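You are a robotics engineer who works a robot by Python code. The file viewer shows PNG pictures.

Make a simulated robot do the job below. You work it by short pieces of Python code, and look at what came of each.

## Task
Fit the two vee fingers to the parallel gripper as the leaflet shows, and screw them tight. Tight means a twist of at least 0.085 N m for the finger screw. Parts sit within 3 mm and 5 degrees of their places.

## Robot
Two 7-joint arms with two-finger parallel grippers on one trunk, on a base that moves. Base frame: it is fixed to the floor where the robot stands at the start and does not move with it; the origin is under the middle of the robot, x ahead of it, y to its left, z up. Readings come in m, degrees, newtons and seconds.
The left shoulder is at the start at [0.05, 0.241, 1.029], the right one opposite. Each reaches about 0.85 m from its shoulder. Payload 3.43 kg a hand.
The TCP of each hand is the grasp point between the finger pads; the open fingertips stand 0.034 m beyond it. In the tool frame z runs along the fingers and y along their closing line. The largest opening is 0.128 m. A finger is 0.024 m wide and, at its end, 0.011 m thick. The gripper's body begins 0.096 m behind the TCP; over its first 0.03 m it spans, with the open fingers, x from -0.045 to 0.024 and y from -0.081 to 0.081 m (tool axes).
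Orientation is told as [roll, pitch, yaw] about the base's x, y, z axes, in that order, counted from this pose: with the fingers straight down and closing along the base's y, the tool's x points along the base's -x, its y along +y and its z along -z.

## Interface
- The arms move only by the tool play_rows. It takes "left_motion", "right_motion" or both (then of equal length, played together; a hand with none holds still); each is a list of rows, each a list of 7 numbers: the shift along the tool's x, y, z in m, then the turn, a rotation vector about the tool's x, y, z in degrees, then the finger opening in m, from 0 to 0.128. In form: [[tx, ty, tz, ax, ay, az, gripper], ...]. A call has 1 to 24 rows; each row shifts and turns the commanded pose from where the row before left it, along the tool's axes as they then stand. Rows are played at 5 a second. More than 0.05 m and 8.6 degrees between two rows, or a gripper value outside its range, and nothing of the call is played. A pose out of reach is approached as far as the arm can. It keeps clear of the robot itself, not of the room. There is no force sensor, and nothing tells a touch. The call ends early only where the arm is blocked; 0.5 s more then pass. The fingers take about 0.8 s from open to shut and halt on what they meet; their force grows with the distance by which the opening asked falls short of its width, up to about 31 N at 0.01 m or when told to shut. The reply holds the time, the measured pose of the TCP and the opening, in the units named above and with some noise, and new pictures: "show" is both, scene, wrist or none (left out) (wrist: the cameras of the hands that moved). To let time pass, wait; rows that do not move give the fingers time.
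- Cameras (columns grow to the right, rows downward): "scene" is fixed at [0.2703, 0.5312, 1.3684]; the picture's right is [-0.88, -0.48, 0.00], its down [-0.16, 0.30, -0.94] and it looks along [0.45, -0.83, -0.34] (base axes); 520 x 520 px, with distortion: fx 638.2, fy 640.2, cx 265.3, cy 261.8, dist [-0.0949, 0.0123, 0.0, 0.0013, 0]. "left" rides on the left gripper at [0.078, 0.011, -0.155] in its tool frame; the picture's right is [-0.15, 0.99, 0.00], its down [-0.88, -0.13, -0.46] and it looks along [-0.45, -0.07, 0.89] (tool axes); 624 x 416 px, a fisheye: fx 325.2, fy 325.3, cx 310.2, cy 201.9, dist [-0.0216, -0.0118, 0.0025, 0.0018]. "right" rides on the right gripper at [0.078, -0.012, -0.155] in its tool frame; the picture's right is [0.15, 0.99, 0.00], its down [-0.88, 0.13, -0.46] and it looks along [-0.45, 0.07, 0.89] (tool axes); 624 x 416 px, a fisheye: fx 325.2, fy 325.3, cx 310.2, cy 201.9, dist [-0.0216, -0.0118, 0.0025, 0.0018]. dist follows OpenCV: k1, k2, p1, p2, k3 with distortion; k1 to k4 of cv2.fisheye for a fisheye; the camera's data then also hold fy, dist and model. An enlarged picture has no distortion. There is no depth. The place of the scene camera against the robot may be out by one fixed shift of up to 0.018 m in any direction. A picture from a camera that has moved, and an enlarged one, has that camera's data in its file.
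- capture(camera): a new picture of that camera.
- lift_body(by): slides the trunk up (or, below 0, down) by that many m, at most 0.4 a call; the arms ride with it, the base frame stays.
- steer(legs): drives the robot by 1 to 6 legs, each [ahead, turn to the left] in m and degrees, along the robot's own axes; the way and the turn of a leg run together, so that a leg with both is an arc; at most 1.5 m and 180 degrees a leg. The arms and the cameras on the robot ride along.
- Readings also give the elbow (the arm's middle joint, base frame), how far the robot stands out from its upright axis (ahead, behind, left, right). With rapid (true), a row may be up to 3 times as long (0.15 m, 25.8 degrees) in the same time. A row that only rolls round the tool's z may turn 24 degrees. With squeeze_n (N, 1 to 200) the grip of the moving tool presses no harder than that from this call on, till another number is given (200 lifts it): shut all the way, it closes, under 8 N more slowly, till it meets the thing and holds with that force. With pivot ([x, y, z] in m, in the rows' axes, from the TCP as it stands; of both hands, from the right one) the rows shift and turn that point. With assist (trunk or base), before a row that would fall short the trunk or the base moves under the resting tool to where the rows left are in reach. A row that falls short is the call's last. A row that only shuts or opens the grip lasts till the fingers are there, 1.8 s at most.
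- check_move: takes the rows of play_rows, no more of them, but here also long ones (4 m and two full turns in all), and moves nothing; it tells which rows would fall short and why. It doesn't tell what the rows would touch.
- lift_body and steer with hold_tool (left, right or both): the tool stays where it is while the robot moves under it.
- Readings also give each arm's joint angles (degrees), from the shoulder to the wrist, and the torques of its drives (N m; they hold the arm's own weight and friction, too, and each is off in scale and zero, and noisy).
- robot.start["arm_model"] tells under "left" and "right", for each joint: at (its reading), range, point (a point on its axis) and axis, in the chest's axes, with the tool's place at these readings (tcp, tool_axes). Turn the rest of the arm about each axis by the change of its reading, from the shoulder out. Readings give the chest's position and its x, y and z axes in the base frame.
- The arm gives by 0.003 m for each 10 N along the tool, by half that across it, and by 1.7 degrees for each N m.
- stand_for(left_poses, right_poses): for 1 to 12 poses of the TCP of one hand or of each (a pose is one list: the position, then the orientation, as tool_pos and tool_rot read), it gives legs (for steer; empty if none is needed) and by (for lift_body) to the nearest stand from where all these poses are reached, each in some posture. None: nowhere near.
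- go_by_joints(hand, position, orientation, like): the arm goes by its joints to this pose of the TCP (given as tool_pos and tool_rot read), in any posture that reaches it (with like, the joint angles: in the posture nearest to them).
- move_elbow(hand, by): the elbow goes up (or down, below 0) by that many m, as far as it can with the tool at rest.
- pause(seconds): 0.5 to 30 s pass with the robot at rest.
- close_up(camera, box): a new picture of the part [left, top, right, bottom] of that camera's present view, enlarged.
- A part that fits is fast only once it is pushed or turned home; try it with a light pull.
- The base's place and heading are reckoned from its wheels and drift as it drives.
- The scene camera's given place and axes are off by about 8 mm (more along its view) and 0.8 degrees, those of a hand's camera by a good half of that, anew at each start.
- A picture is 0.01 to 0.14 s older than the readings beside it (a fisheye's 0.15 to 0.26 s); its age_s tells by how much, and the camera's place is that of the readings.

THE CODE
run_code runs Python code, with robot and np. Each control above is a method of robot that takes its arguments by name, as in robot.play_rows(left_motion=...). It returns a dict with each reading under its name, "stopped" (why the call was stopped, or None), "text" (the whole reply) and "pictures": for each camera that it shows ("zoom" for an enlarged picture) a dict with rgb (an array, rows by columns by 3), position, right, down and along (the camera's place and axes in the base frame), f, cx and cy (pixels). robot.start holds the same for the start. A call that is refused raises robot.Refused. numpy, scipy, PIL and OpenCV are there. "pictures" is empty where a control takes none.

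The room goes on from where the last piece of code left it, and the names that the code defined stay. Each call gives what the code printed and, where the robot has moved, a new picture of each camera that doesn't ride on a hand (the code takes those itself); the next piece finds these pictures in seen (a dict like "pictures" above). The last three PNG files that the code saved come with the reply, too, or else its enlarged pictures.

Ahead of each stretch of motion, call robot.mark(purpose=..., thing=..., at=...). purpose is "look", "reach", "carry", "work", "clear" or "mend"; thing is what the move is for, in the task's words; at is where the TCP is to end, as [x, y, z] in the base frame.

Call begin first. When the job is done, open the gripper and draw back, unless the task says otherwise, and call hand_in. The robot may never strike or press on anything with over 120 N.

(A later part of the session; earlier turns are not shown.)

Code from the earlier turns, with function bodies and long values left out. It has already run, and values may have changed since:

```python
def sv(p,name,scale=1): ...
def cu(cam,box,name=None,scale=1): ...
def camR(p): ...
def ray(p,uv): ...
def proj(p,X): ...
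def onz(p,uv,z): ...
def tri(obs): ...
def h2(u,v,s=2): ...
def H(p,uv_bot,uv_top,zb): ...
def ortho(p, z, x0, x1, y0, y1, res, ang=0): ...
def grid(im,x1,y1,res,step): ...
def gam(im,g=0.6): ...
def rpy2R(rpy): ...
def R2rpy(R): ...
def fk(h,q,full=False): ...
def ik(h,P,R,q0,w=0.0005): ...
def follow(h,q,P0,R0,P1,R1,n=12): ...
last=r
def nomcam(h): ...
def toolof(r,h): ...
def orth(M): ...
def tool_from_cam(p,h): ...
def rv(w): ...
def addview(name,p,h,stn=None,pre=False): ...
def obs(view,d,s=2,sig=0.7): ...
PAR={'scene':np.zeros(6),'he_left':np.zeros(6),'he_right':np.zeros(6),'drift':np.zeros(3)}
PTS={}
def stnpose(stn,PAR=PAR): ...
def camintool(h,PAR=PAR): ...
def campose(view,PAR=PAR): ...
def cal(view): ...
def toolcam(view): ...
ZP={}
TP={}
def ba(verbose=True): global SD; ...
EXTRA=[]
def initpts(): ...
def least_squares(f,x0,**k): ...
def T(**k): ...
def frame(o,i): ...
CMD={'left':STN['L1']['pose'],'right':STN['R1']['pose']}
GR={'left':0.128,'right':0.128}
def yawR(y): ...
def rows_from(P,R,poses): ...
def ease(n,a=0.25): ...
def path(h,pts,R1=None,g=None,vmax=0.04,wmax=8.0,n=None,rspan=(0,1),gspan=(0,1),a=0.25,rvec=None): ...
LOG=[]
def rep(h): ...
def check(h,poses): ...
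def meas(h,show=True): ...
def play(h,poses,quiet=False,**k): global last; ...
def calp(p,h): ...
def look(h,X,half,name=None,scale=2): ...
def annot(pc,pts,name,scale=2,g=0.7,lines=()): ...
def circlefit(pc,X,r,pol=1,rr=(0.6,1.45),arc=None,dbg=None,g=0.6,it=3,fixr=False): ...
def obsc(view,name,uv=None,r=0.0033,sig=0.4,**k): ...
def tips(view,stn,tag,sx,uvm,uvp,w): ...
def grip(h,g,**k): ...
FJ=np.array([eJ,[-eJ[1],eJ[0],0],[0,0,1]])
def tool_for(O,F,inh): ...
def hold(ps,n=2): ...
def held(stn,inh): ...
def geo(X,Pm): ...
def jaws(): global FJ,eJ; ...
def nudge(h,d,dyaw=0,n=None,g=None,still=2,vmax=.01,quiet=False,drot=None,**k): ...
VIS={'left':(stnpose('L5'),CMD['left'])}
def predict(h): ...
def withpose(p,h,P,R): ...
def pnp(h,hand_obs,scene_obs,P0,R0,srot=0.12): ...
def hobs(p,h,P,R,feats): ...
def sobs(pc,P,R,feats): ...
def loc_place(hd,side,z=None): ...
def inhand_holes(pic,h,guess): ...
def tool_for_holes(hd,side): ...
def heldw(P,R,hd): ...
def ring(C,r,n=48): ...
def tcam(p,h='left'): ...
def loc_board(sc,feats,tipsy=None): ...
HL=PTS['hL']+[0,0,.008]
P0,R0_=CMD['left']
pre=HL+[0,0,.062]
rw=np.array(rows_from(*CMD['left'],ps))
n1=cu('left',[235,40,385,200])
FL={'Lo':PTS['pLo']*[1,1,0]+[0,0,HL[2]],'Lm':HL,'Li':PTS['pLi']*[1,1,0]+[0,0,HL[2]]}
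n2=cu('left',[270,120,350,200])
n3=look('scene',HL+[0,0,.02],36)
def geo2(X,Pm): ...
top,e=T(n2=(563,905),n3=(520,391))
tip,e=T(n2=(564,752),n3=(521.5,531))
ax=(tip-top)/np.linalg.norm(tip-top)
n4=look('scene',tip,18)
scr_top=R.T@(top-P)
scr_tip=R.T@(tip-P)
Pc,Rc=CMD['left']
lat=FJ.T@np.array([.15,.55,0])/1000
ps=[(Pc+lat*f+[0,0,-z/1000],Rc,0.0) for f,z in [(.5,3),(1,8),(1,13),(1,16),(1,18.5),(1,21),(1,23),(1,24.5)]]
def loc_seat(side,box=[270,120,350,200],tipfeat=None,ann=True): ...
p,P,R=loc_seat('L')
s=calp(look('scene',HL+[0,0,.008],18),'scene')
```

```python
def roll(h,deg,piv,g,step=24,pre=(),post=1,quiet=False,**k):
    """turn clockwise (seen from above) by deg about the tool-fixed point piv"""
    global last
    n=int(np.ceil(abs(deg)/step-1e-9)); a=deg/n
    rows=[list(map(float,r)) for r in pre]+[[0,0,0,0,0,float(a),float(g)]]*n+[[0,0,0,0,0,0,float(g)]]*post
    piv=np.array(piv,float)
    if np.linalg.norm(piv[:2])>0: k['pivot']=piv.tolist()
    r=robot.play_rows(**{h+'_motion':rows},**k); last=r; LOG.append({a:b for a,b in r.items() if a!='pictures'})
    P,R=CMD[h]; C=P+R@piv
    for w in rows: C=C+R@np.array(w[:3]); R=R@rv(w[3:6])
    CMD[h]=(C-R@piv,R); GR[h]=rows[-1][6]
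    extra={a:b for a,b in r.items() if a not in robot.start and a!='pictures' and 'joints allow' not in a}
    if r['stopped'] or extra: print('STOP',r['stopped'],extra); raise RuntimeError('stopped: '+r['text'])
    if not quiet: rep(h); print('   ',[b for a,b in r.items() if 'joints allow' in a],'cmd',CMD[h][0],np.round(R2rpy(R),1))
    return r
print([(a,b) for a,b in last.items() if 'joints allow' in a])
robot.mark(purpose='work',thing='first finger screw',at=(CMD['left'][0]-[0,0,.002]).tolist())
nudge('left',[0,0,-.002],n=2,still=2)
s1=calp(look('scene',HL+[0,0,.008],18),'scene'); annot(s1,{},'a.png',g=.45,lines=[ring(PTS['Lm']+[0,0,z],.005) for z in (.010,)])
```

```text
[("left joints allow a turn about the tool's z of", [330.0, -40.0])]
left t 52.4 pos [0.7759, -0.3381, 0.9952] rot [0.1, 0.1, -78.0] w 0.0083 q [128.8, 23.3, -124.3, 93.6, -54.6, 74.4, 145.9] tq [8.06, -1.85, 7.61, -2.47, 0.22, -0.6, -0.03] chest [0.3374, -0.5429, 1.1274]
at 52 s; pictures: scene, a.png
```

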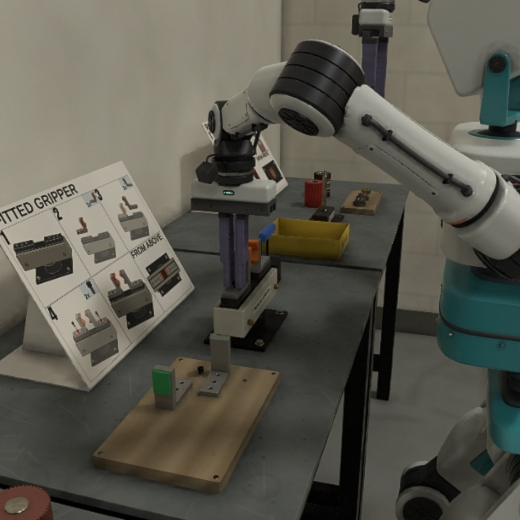

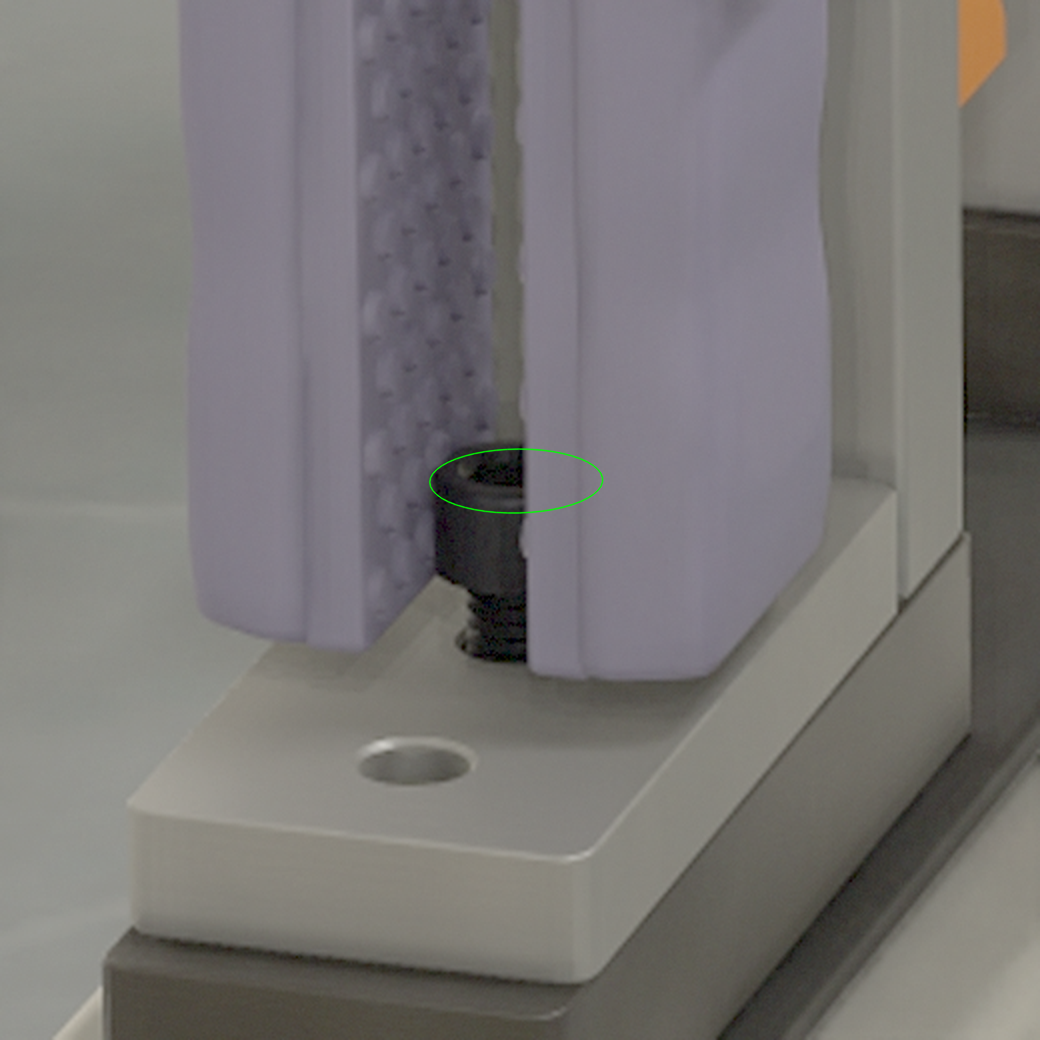

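```python
roll('left',312,[-.0008,0,.034],0.0,post=2)
def screwlook(side='L',zs=(.010,),name='a.png'):
    s=calp(look('scene',PTS[side+'m']+[0,0,.008],18),'scene'); annot(s,{},name,g=.45,lines=[ring(PTS[side+'m']+[0,0,z],.005) for z in zs]); return s
screwlook(); p,P,R=meas('left')
p=cu('left',[270,120,350,200]); annot(tcam(p),{'s':np.array([0,0,.0267])},'b.png',g=.45,lines=[ring(scr_top,.005)])
```

```text
left t 55.5 pos [0.7761, -0.3395, 0.9941] rot [0.2, 0.0, -29.8] w 0.0083 q [104.8, 30.2, -91.1, 93.7, -76.9, 95.5, -156.3] tq [9.1, -1.99, 9.62, -0.76, 0.04, -0.6, 0.01] chest [0.3374, -0.5429, 1.1268]
    [[10.0, -350.0]] cmd [ 0.7759 -0.3395  0.9926] [  0.  -0. -30.]
left cam-derived [ 0.776  -0.3375  0.9943] [  0.15   0.14 -29.9 ] minus cmd mm [0.09 1.93 1.7 ] deg [0.2  0.04 0.1 ]
at 56 s; pictures: scene, a.png, b.png
```

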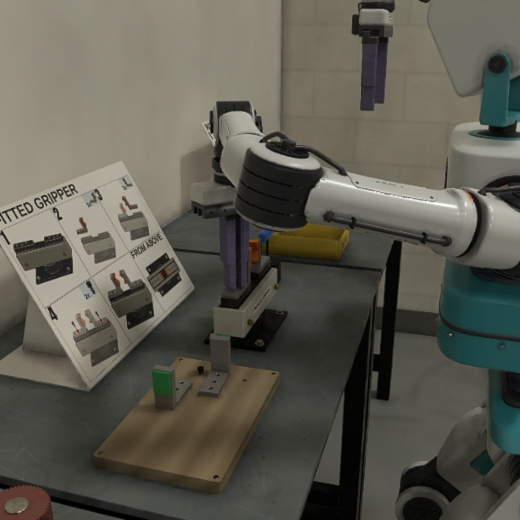

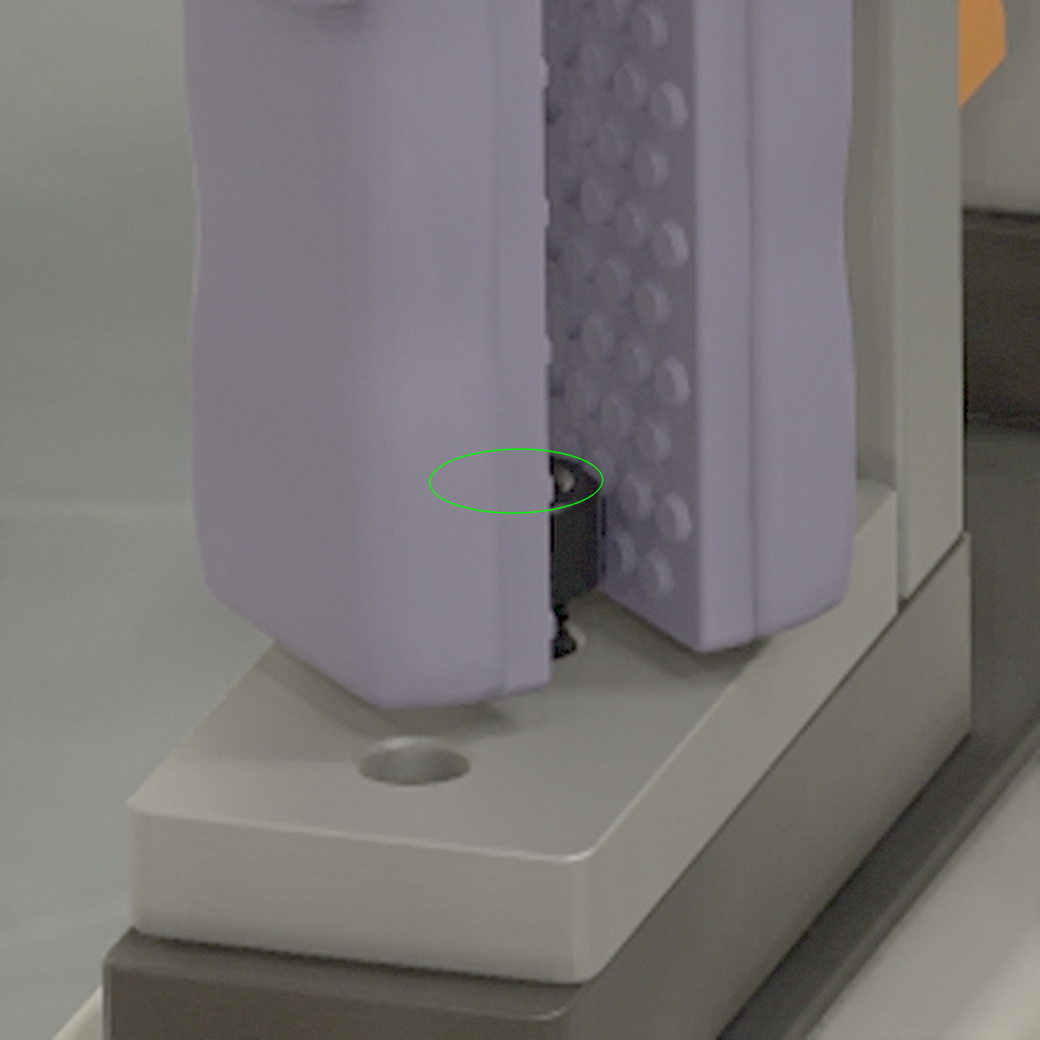

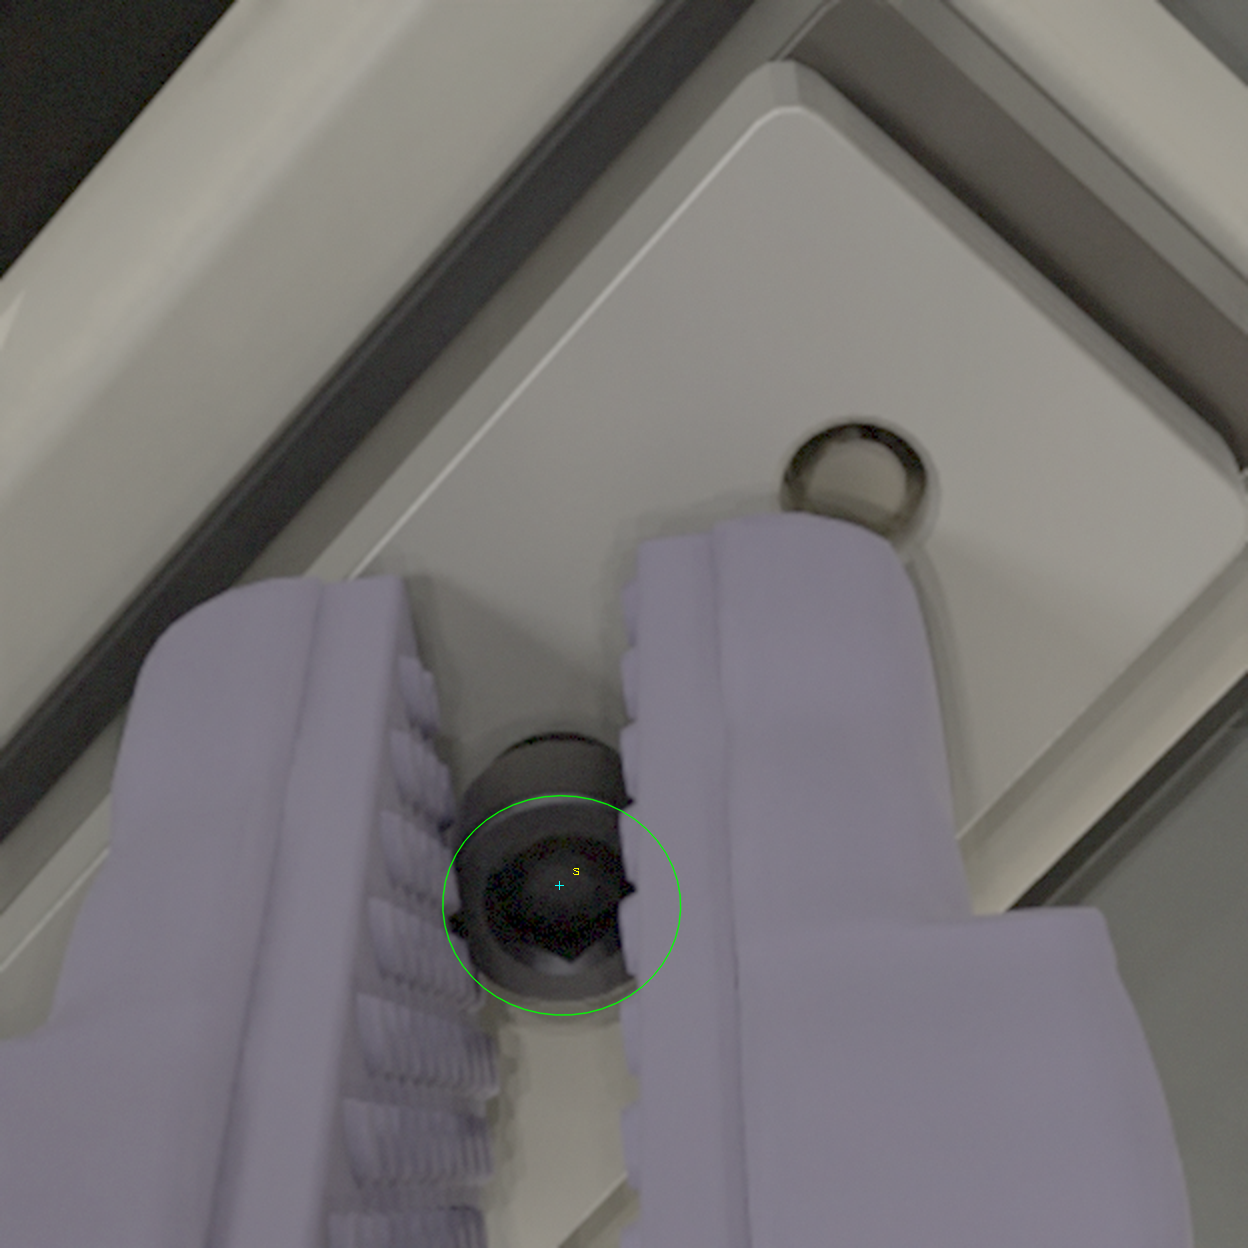

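```python
W=0.0135
roll('left',-324,[0,0,0],W,pre=[[0,0,0,0,0,0,W],[-.0008,0,-.0003,0,0,0,W]],post=2)
def headcheck(side='L',h='left',box=[270,120,350,200]):
    p=cu(h,box); annot(tcam(p,h),{'s':np.array([0,0,.0267])},'b.png',g=.45,lines=[ring(np.array([0,0,.0267]),.0048)]); return p
screwlook(); p=headcheck(); meas('left');
```

```text
left t 59.7 pos [0.7761, -0.3408, 0.9928] rot [0.3, -0.2, -65.7] w 0.0134 q [129.8, 22.5, -126.0, 93.9, -53.4, 72.8, 157.7] tq [9.29, -0.92, 7.5, -2.55, 0.04, -0.04, -0.02] chest [0.3378, -0.5429, 1.1273]
    [[340.0, -30.0]] cmd [ 0.7766 -0.3399  0.9929] [  0.   0. -66.]
left cam-derived [ 0.7774 -0.3394  0.9923] [  0.22  -0.15 -65.79] minus cmd mm [ 0.78  0.41 -0.61] deg [-0.05 -0.26  0.21]
at 60 s; pictures: scene, a.png, b.png
```

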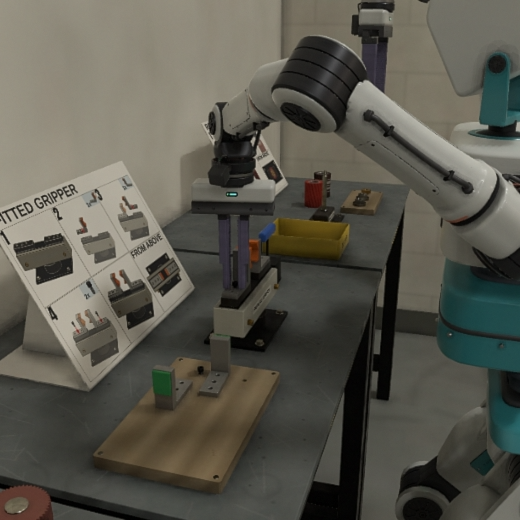

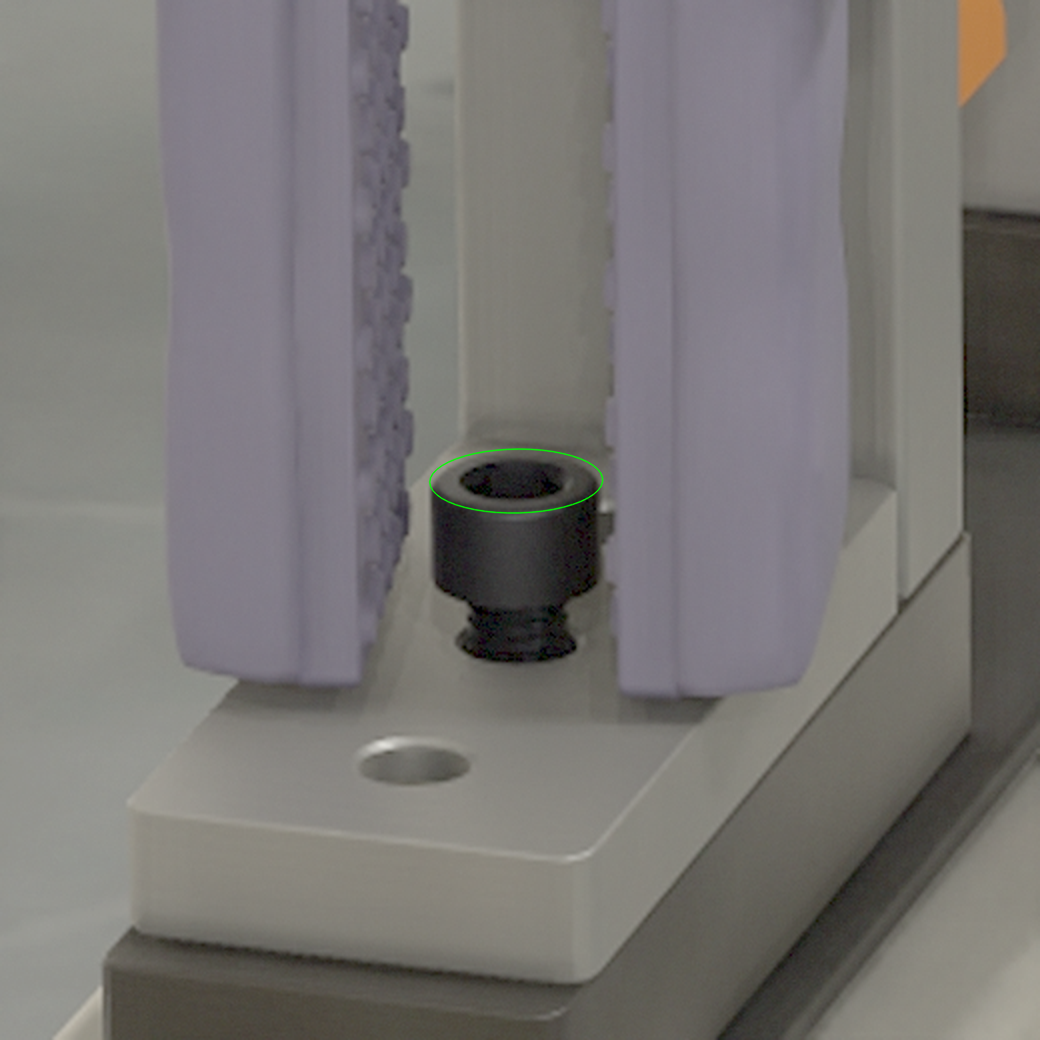

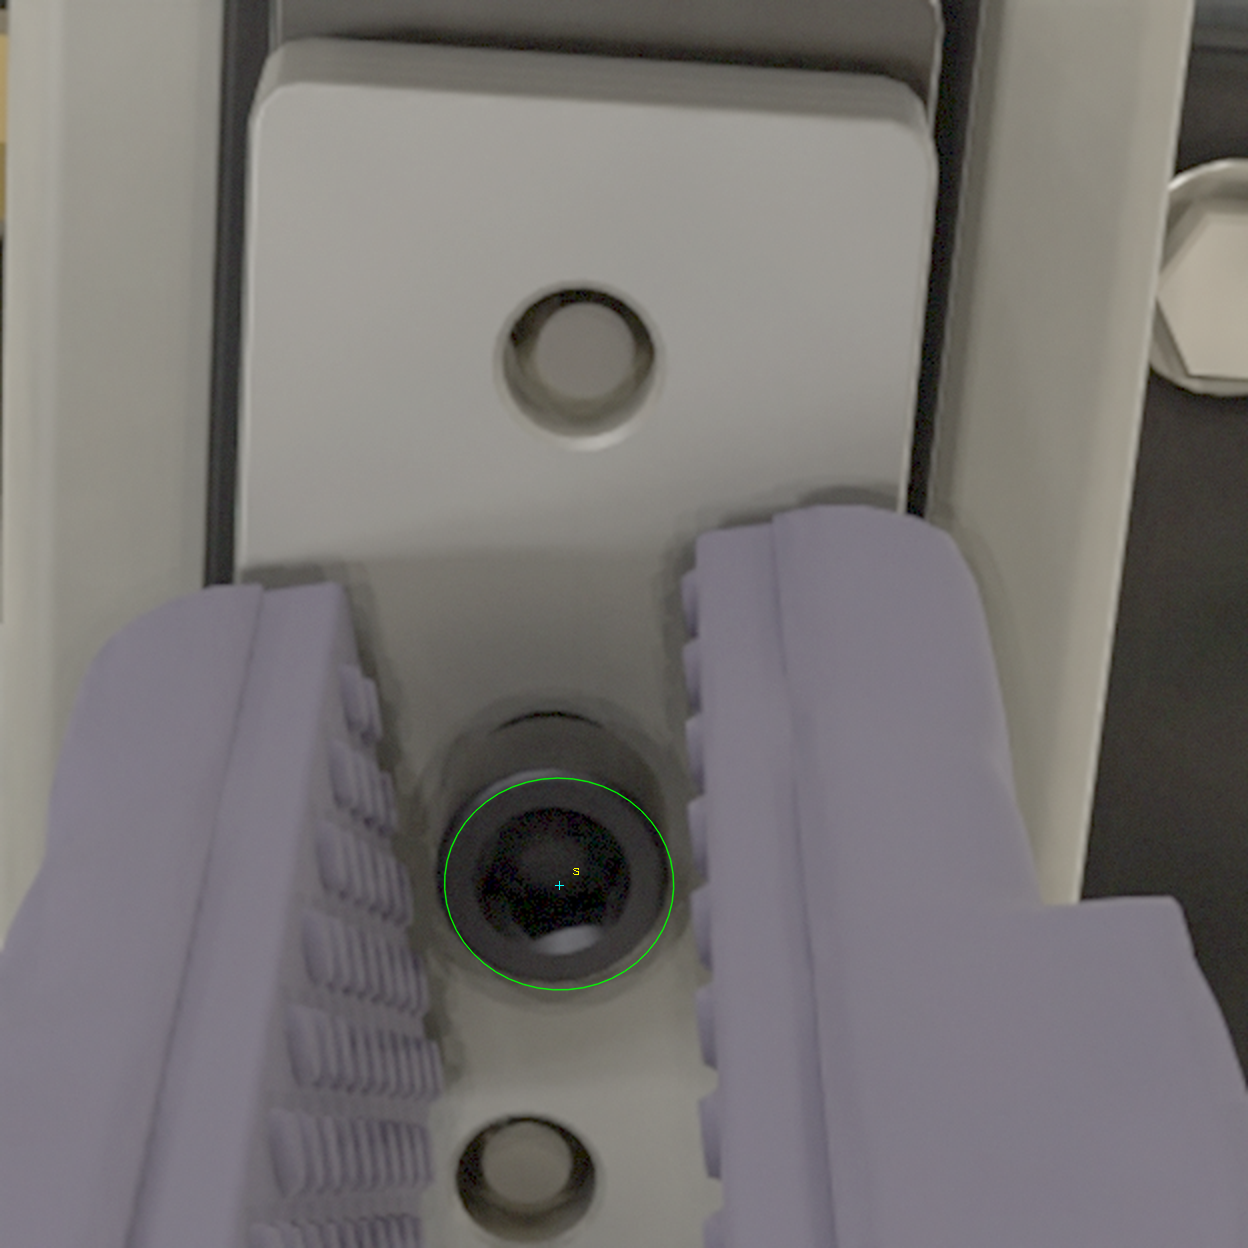

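```python
def headz(s,side,uv):
    o,d=ray(s,h2(*uv)); C=PTS[side+'m']; t=((C-o)[:2]@d[:2])/(d[:2]@d[:2]); return ((o+t*d)[2]-C[2])*1000
s=calp(look('scene',PTS['Lm']+[0,0,.008],18),'scene'); print('head top',headz(s,'L',(516,483)))
P,R=predict('left')
o,d=ray(s,h2(620,693)); X=np.r_[PTS['Lm'][:2],0]+R@np.array([.0118,-.0078,0]); t=((X-o)[:2]@d[:2])/(d[:2]@d[:2]); print('tip height',((o+t*d)[2]-PTS['Lm'][2])*1000)
def stroke(deg=324,dz=0,post=1,**k):
    return roll('left',deg,[0,0,0],0.0,pre=([[0,0,dz,0,0,0,W]] if dz else [])+[[0,0,0,0,0,0,0.0],[0,0,0,0,0,0,0.0]],post=post,**k)
def back(deg=324,post=1,**k):
    return roll('left',-deg,[0,0,0],W,pre=[[0,0,0,0,0,0,W]],post=post,**k)
stroke(dz=-.0004); back(); screwlook(zs=(.009,),name='a.png')
stroke(); back(post=2); screwlook(zs=(.008,),name='c.png'); headcheck();
```

```text
head top 9.838015284595603
tip height 1.805959921962641
left t 64.5 pos [0.7771, -0.34, 0.9924] rot [-0.1, 0.2, -30.1] w 0.0088 q [104.4, 30.0, -91.0, 93.4, -77.0, 95.6, -156.7] tq [11.7, -0.45, 11.73, -1.24, -0.01, 0.0, 0.05] chest [0.338, -0.543, 1.1271]
    [[10.0, -350.0]] cmd [ 0.7766 -0.3399  0.9933] [  0.   0. -30.]
left t 69.0 pos [0.7767, -0.3399, 0.9944] rot [-0.2, -0.1, -66.0] w 0.0133 q [129.0, 23.0, -124.8, 93.5, -53.9, 73.9, 157.7] tq [8.9, -1.0, 7.56, -2.7, 0.07, -0.05, 0.0] chest [0.3378, -0.543, 1.127]
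    [[340.0, -30.0]] cmd [ 0.7766 -0.3399  0.9933] [  0.   0. -66.]
left t 73.2 pos [0.7781, -0.3398, 0.9921] rot [0.1, 0.1, -30.1] w 0.0089 q [103.9, 30.0, -90.4, 93.5, -77.6, 95.9, -156.5] tq [11.26, -1.56, 12.79, -1.36, 0.07, -0.49, -0.05] chest [0.3379, -0.5427, 1.1272]
    [[10.0, -350.0]] cmd [ 0.7766 -0.3399  0.9933] [  0.   0. -30.]
left t 76.9 pos [0.776, -0.3412, 0.9945] rot [0.3, -0.1, -65.9] w 0.0137 q [128.8, 23.2, -124.4, 94.0, -54.7, 73.8, 158.3] tq [8.76, -0.64, 8.08, -2.81, 0.04, -0.02, -0.03] chest [0.3378, -0.543, 1.127]
    [[340.0, -30.0]] cmd [ 0.7766 -0.3399  0.9933] [  0.   0. -66.]
at 77 s; pictures: scene, a.png, c.png, b.png
```

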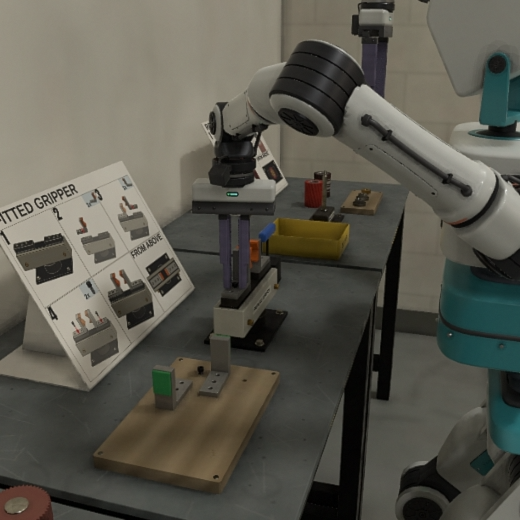

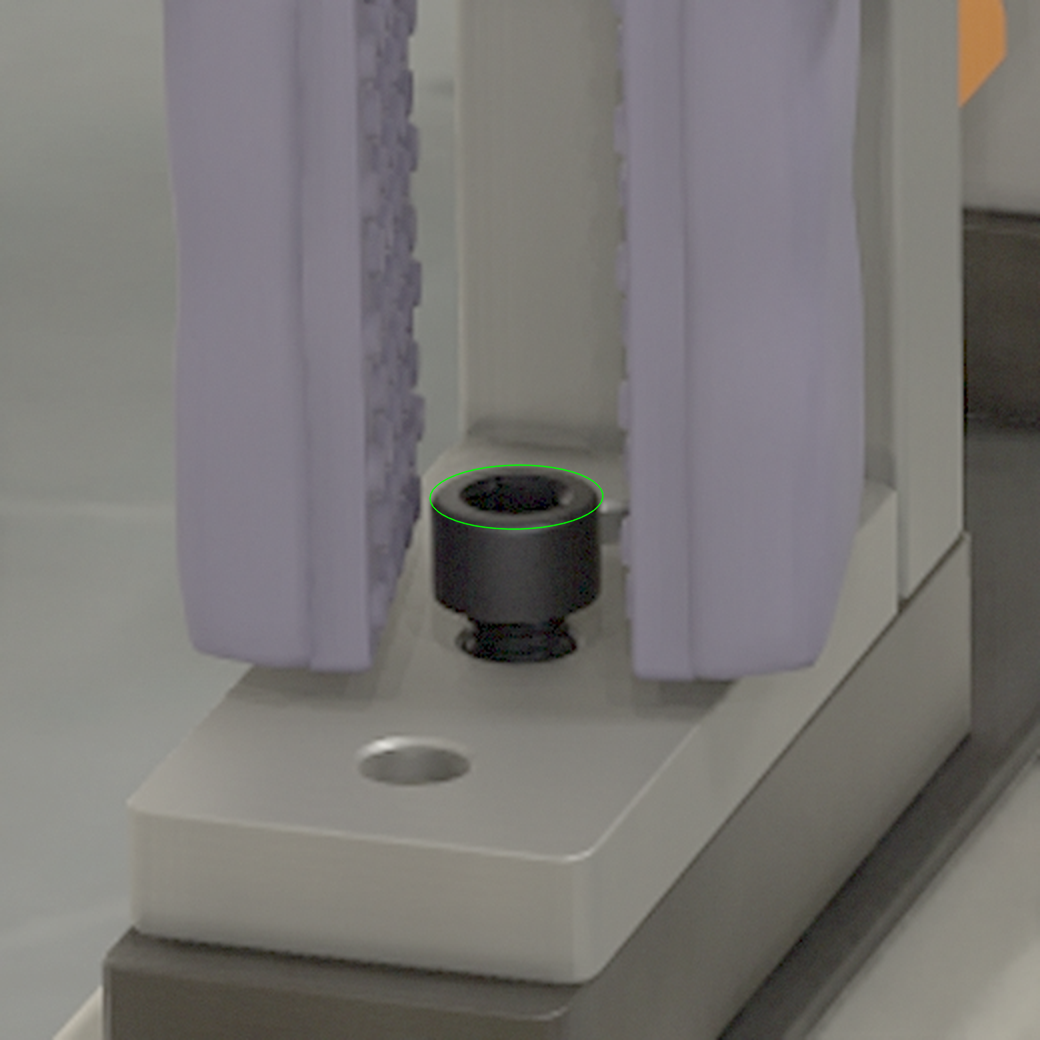

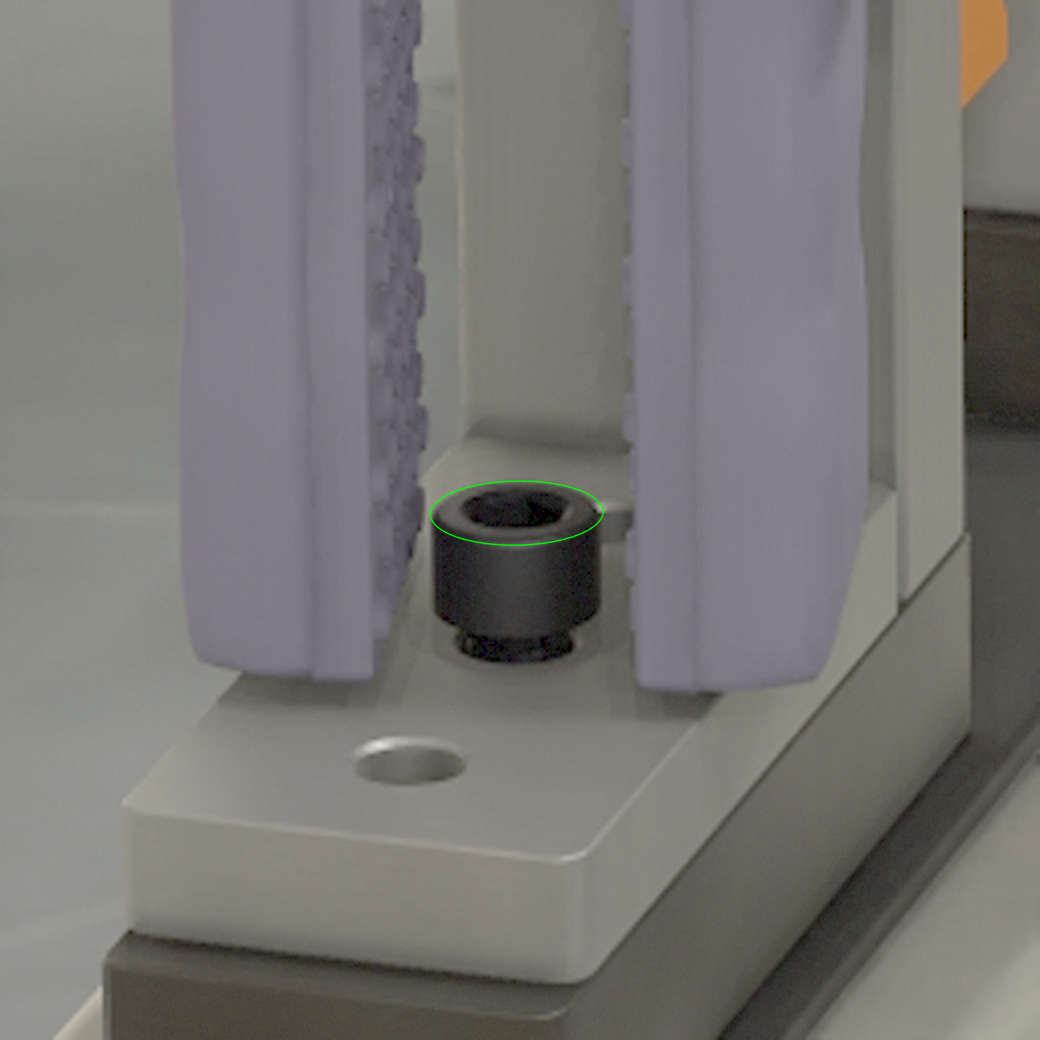

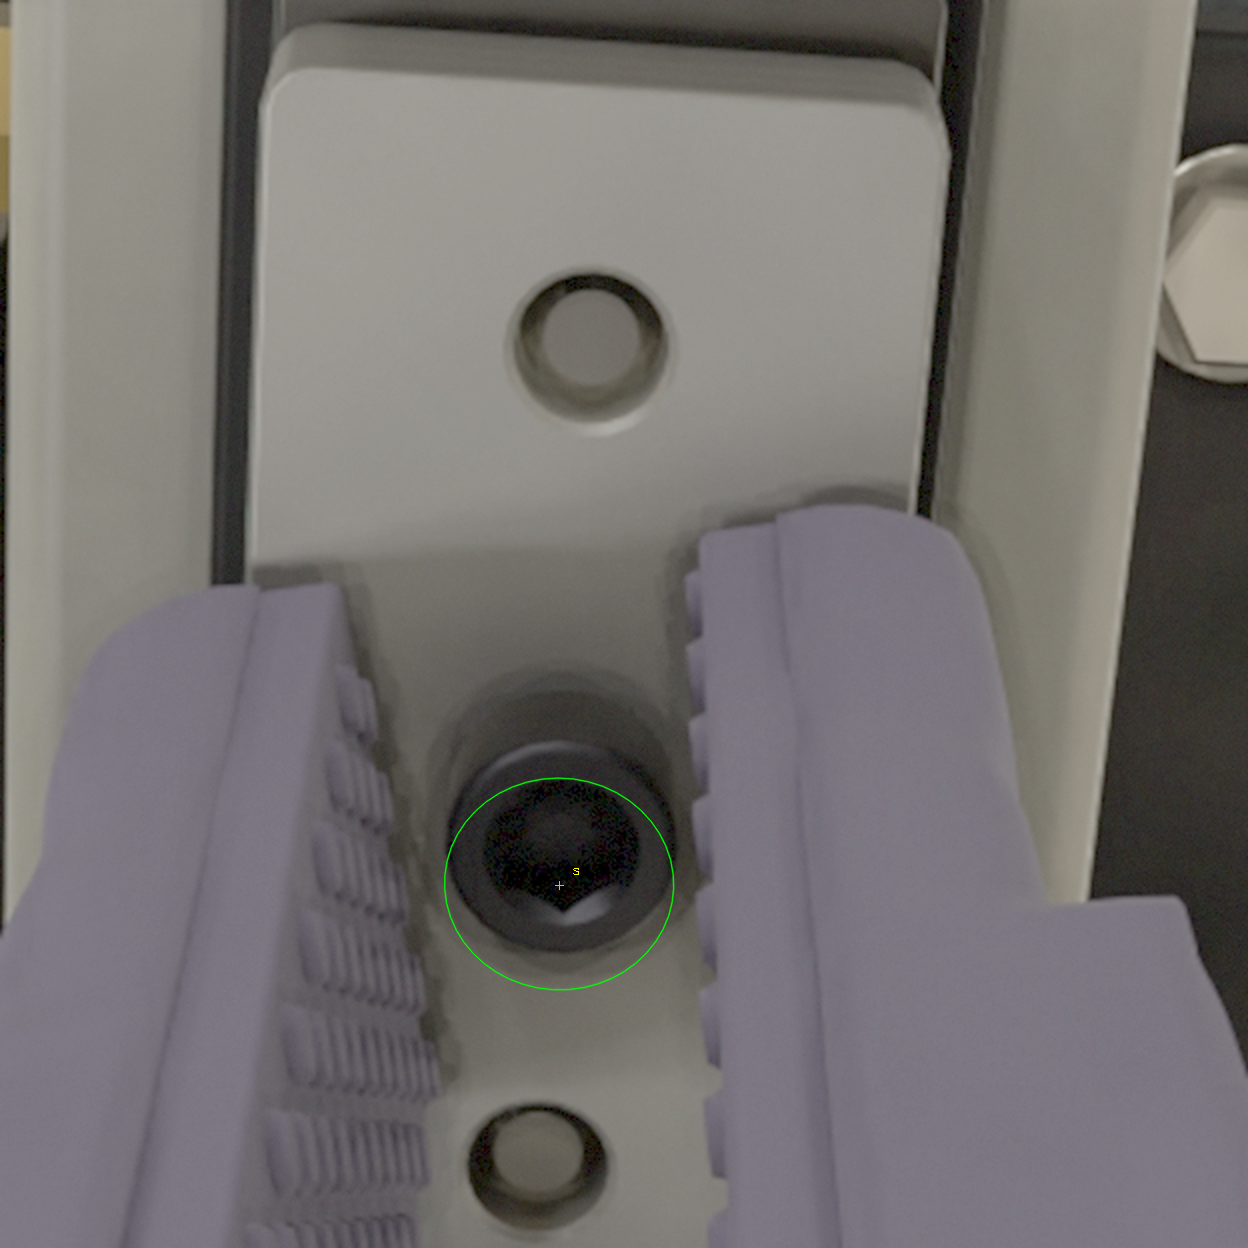

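```python
def loc2(side,h='left',box=[270,120,350,200],P=None):
    p=cu(h,box); R=tool_from_cam(p,h)[1]
    if P is None: P=PTS[side+'m']+[0,0,.036]
    for it in range(2):
        ho=hobs(p,h,P,R,[(PTS[side+k],.0032,dict(rr=(.55,1.5) if it==0 else (.8,1.2))) for k in 'oi'])
        P,R=pnp(h,ho,[],P,R)
    VIS[h]=((P,R),CMD[h]); t=R.T@(PTS[side+'m']-P); print('mid hole in tool',np.round(t*1000,2),'vis-cmd',np.round((P-CMD[h][0])*1000,2)); return p,P,R,t
p,P,R,t=loc2('L')
annot(withpose(p,'left',P,R),{},'a.png',g=.45,lines=[ring(PTS['Lo'],.0032),ring(PTS['Li'],.0032),ring(np.r_[PTS['hL'][:2],PTS['Lm'][2]+.00815],.0048)])
```

```text
feat d 6.37 e 0.02 shift [-0.24  1.21]
  feat d 6.37 e 0.02 shift [-0.11  1.21]
pnp [ 0.19 -1.27 -0.15  0.    0.   -0.14] res [ 0.4  0.  -0.5 -0. ]
  feat d 6.37 e 0.02 shift [-0.01 -0.  ]
  feat d 6.37 e 0.02 shift [0.02 0.  ]
pnp [-0.    0.    0.01  0.    0.   -0.03] res [ 0.1  0.  -0.1 -0. ]
mid hole in tool [ 1.27  0.25 35.86] vis-cmd [-0.62 -0.56 -0.17]
at 77 s; pictures: a.png
```

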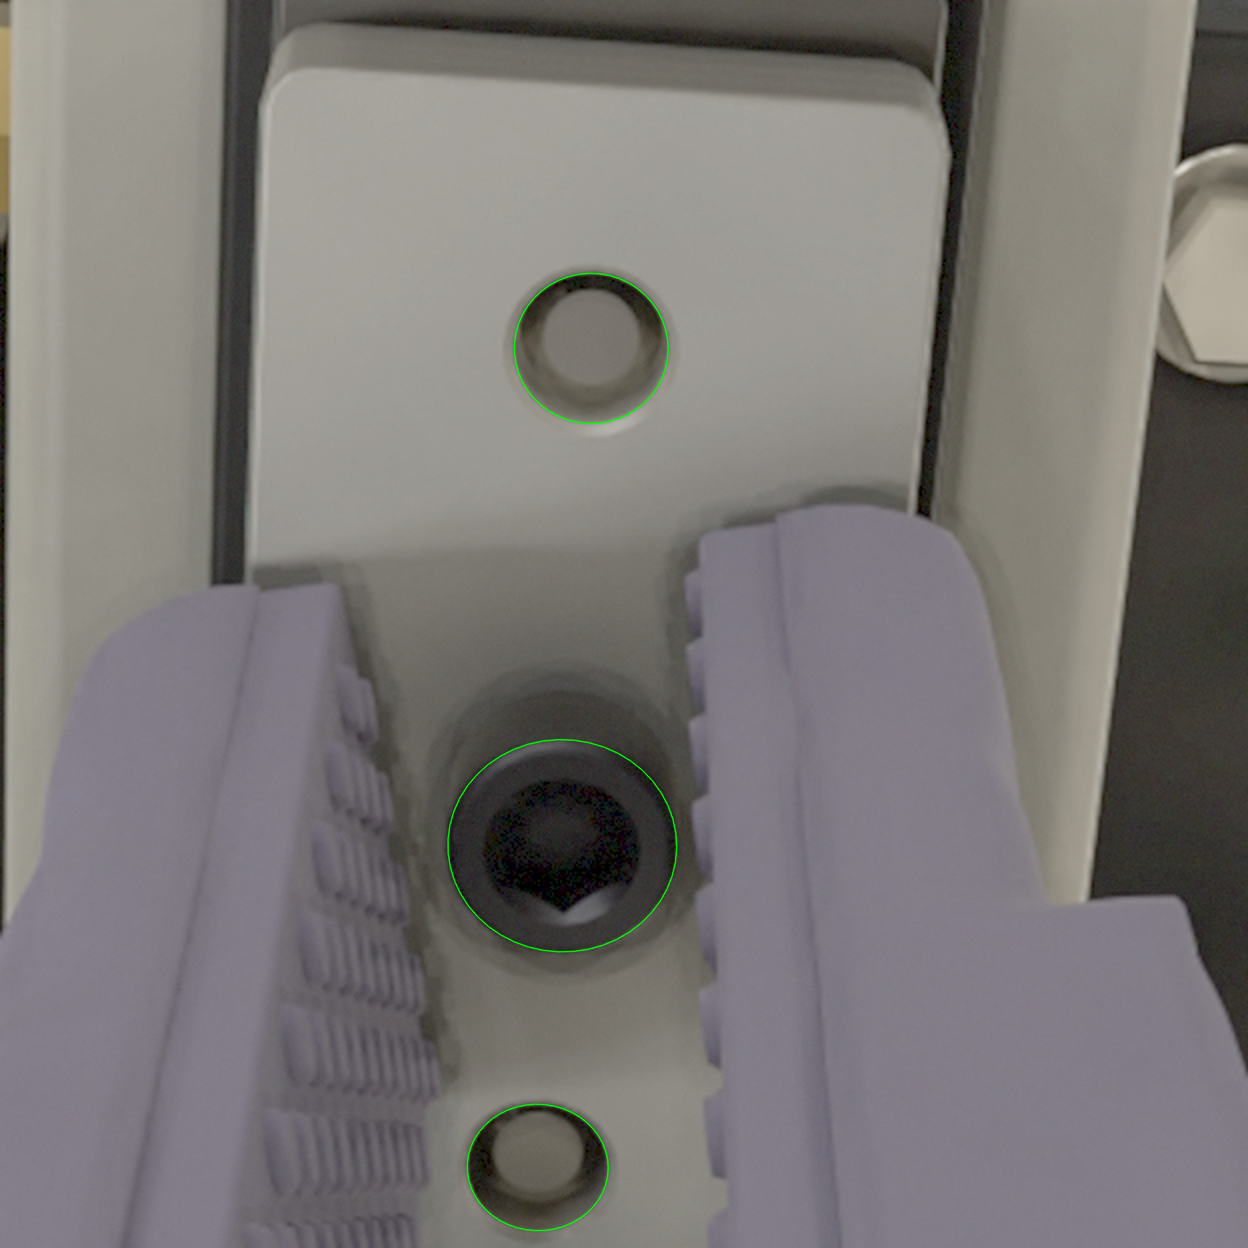

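```python
W=0.013
import io,contextlib
def quiet(f,*a,**k):
    with contextlib.redirect_stdout(io.StringIO()): return f(*a,**k)
def cstroke(side,deg=324,zt=.0361,gain=.85,post=1,**k):
    p,P,R,t=quiet(loc2,side); d=(t-[0,0,zt])*gain; print('hole in tool',np.round(t*1000,2)); assert np.linalg.norm(d)<.003
    pre=[[*d,0,0,0,W]] if np.linalg.norm(d)>.0004 else []
    return roll('left',deg,[0,0,0],0.0,pre=pre+[[0,0,0,0,0,0,0.0]]*2,post=post,**k)
cstroke('L'); back(post=2); screwlook(zs=(.0072,),name='a.png')
cstroke('L'); back(post=2); screwlook(zs=(.0063,),name='c.png'); headcheck();
```

```text
hole in tool [ 1.26  0.25 35.87]
left t 80.9 pos [0.7753, -0.3386, 0.9935] rot [-0.3, -0.2, -30.0] w 0.0087 q [103.8, 30.6, -90.4, 94.0, -77.4, 95.4, -156.6] tq [10.56, 0.94, 10.27, -1.34, -0.62, 0.27, 0.01] chest [0.338, -0.5435, 1.128]
    [[10.0, -350.0]] cmd [ 0.7764 -0.3388  0.9935] [  0.  -0. -30.]
left t 85.3 pos [0.7763, -0.3384, 0.9951] rot [0.2, -0.1, -65.9] w 0.0137 q [128.3, 23.6, -123.6, 93.8, -55.3, 74.6, 158.5] tq [8.66, -1.1, 7.97, -2.68, 0.07, -0.01, 0.0] chest [0.338, -0.5437, 1.1269]
    [[340.0, -30.0]] cmd [ 0.7764 -0.3388  0.9935] [  0.   0. -66.]
hole in tool [-0.46 -0.43 36.87]
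left t 89.4 pos [0.7757, -0.3396, 0.9916] rot [-0.1, -0.1, -30.2] w 0.0088 q [103.6, 30.3, -89.7, 93.7, -77.7, 96.2, -156.5] tq [9.63, -0.78, 9.52, -0.99, -0.02, -0.03, -0.03] chest [0.3386, -0.5432, 1.1248]
    [[10.0, -350.0]] cmd [ 0.7762 -0.3393  0.9928] [  0.   0. -30.]
left t 93.4 pos [0.7752, -0.3396, 0.992] rot [0.3, 0.0, -66.0] w 0.0127 q [128.0, 23.8, -123.2, 94.2, -55.9, 74.5, 159.0] tq [8.79, -0.12, 7.83, -2.82, 0.03, -0.03, -0.02] chest [0.3386, -0.5432, 1.1262]
    [[340.0, -30.0]] cmd [ 0.7762 -0.3393  0.9928] [  0.   0. -66.]
at 93 s; pictures: scene, a.png, c.png, b.png
```

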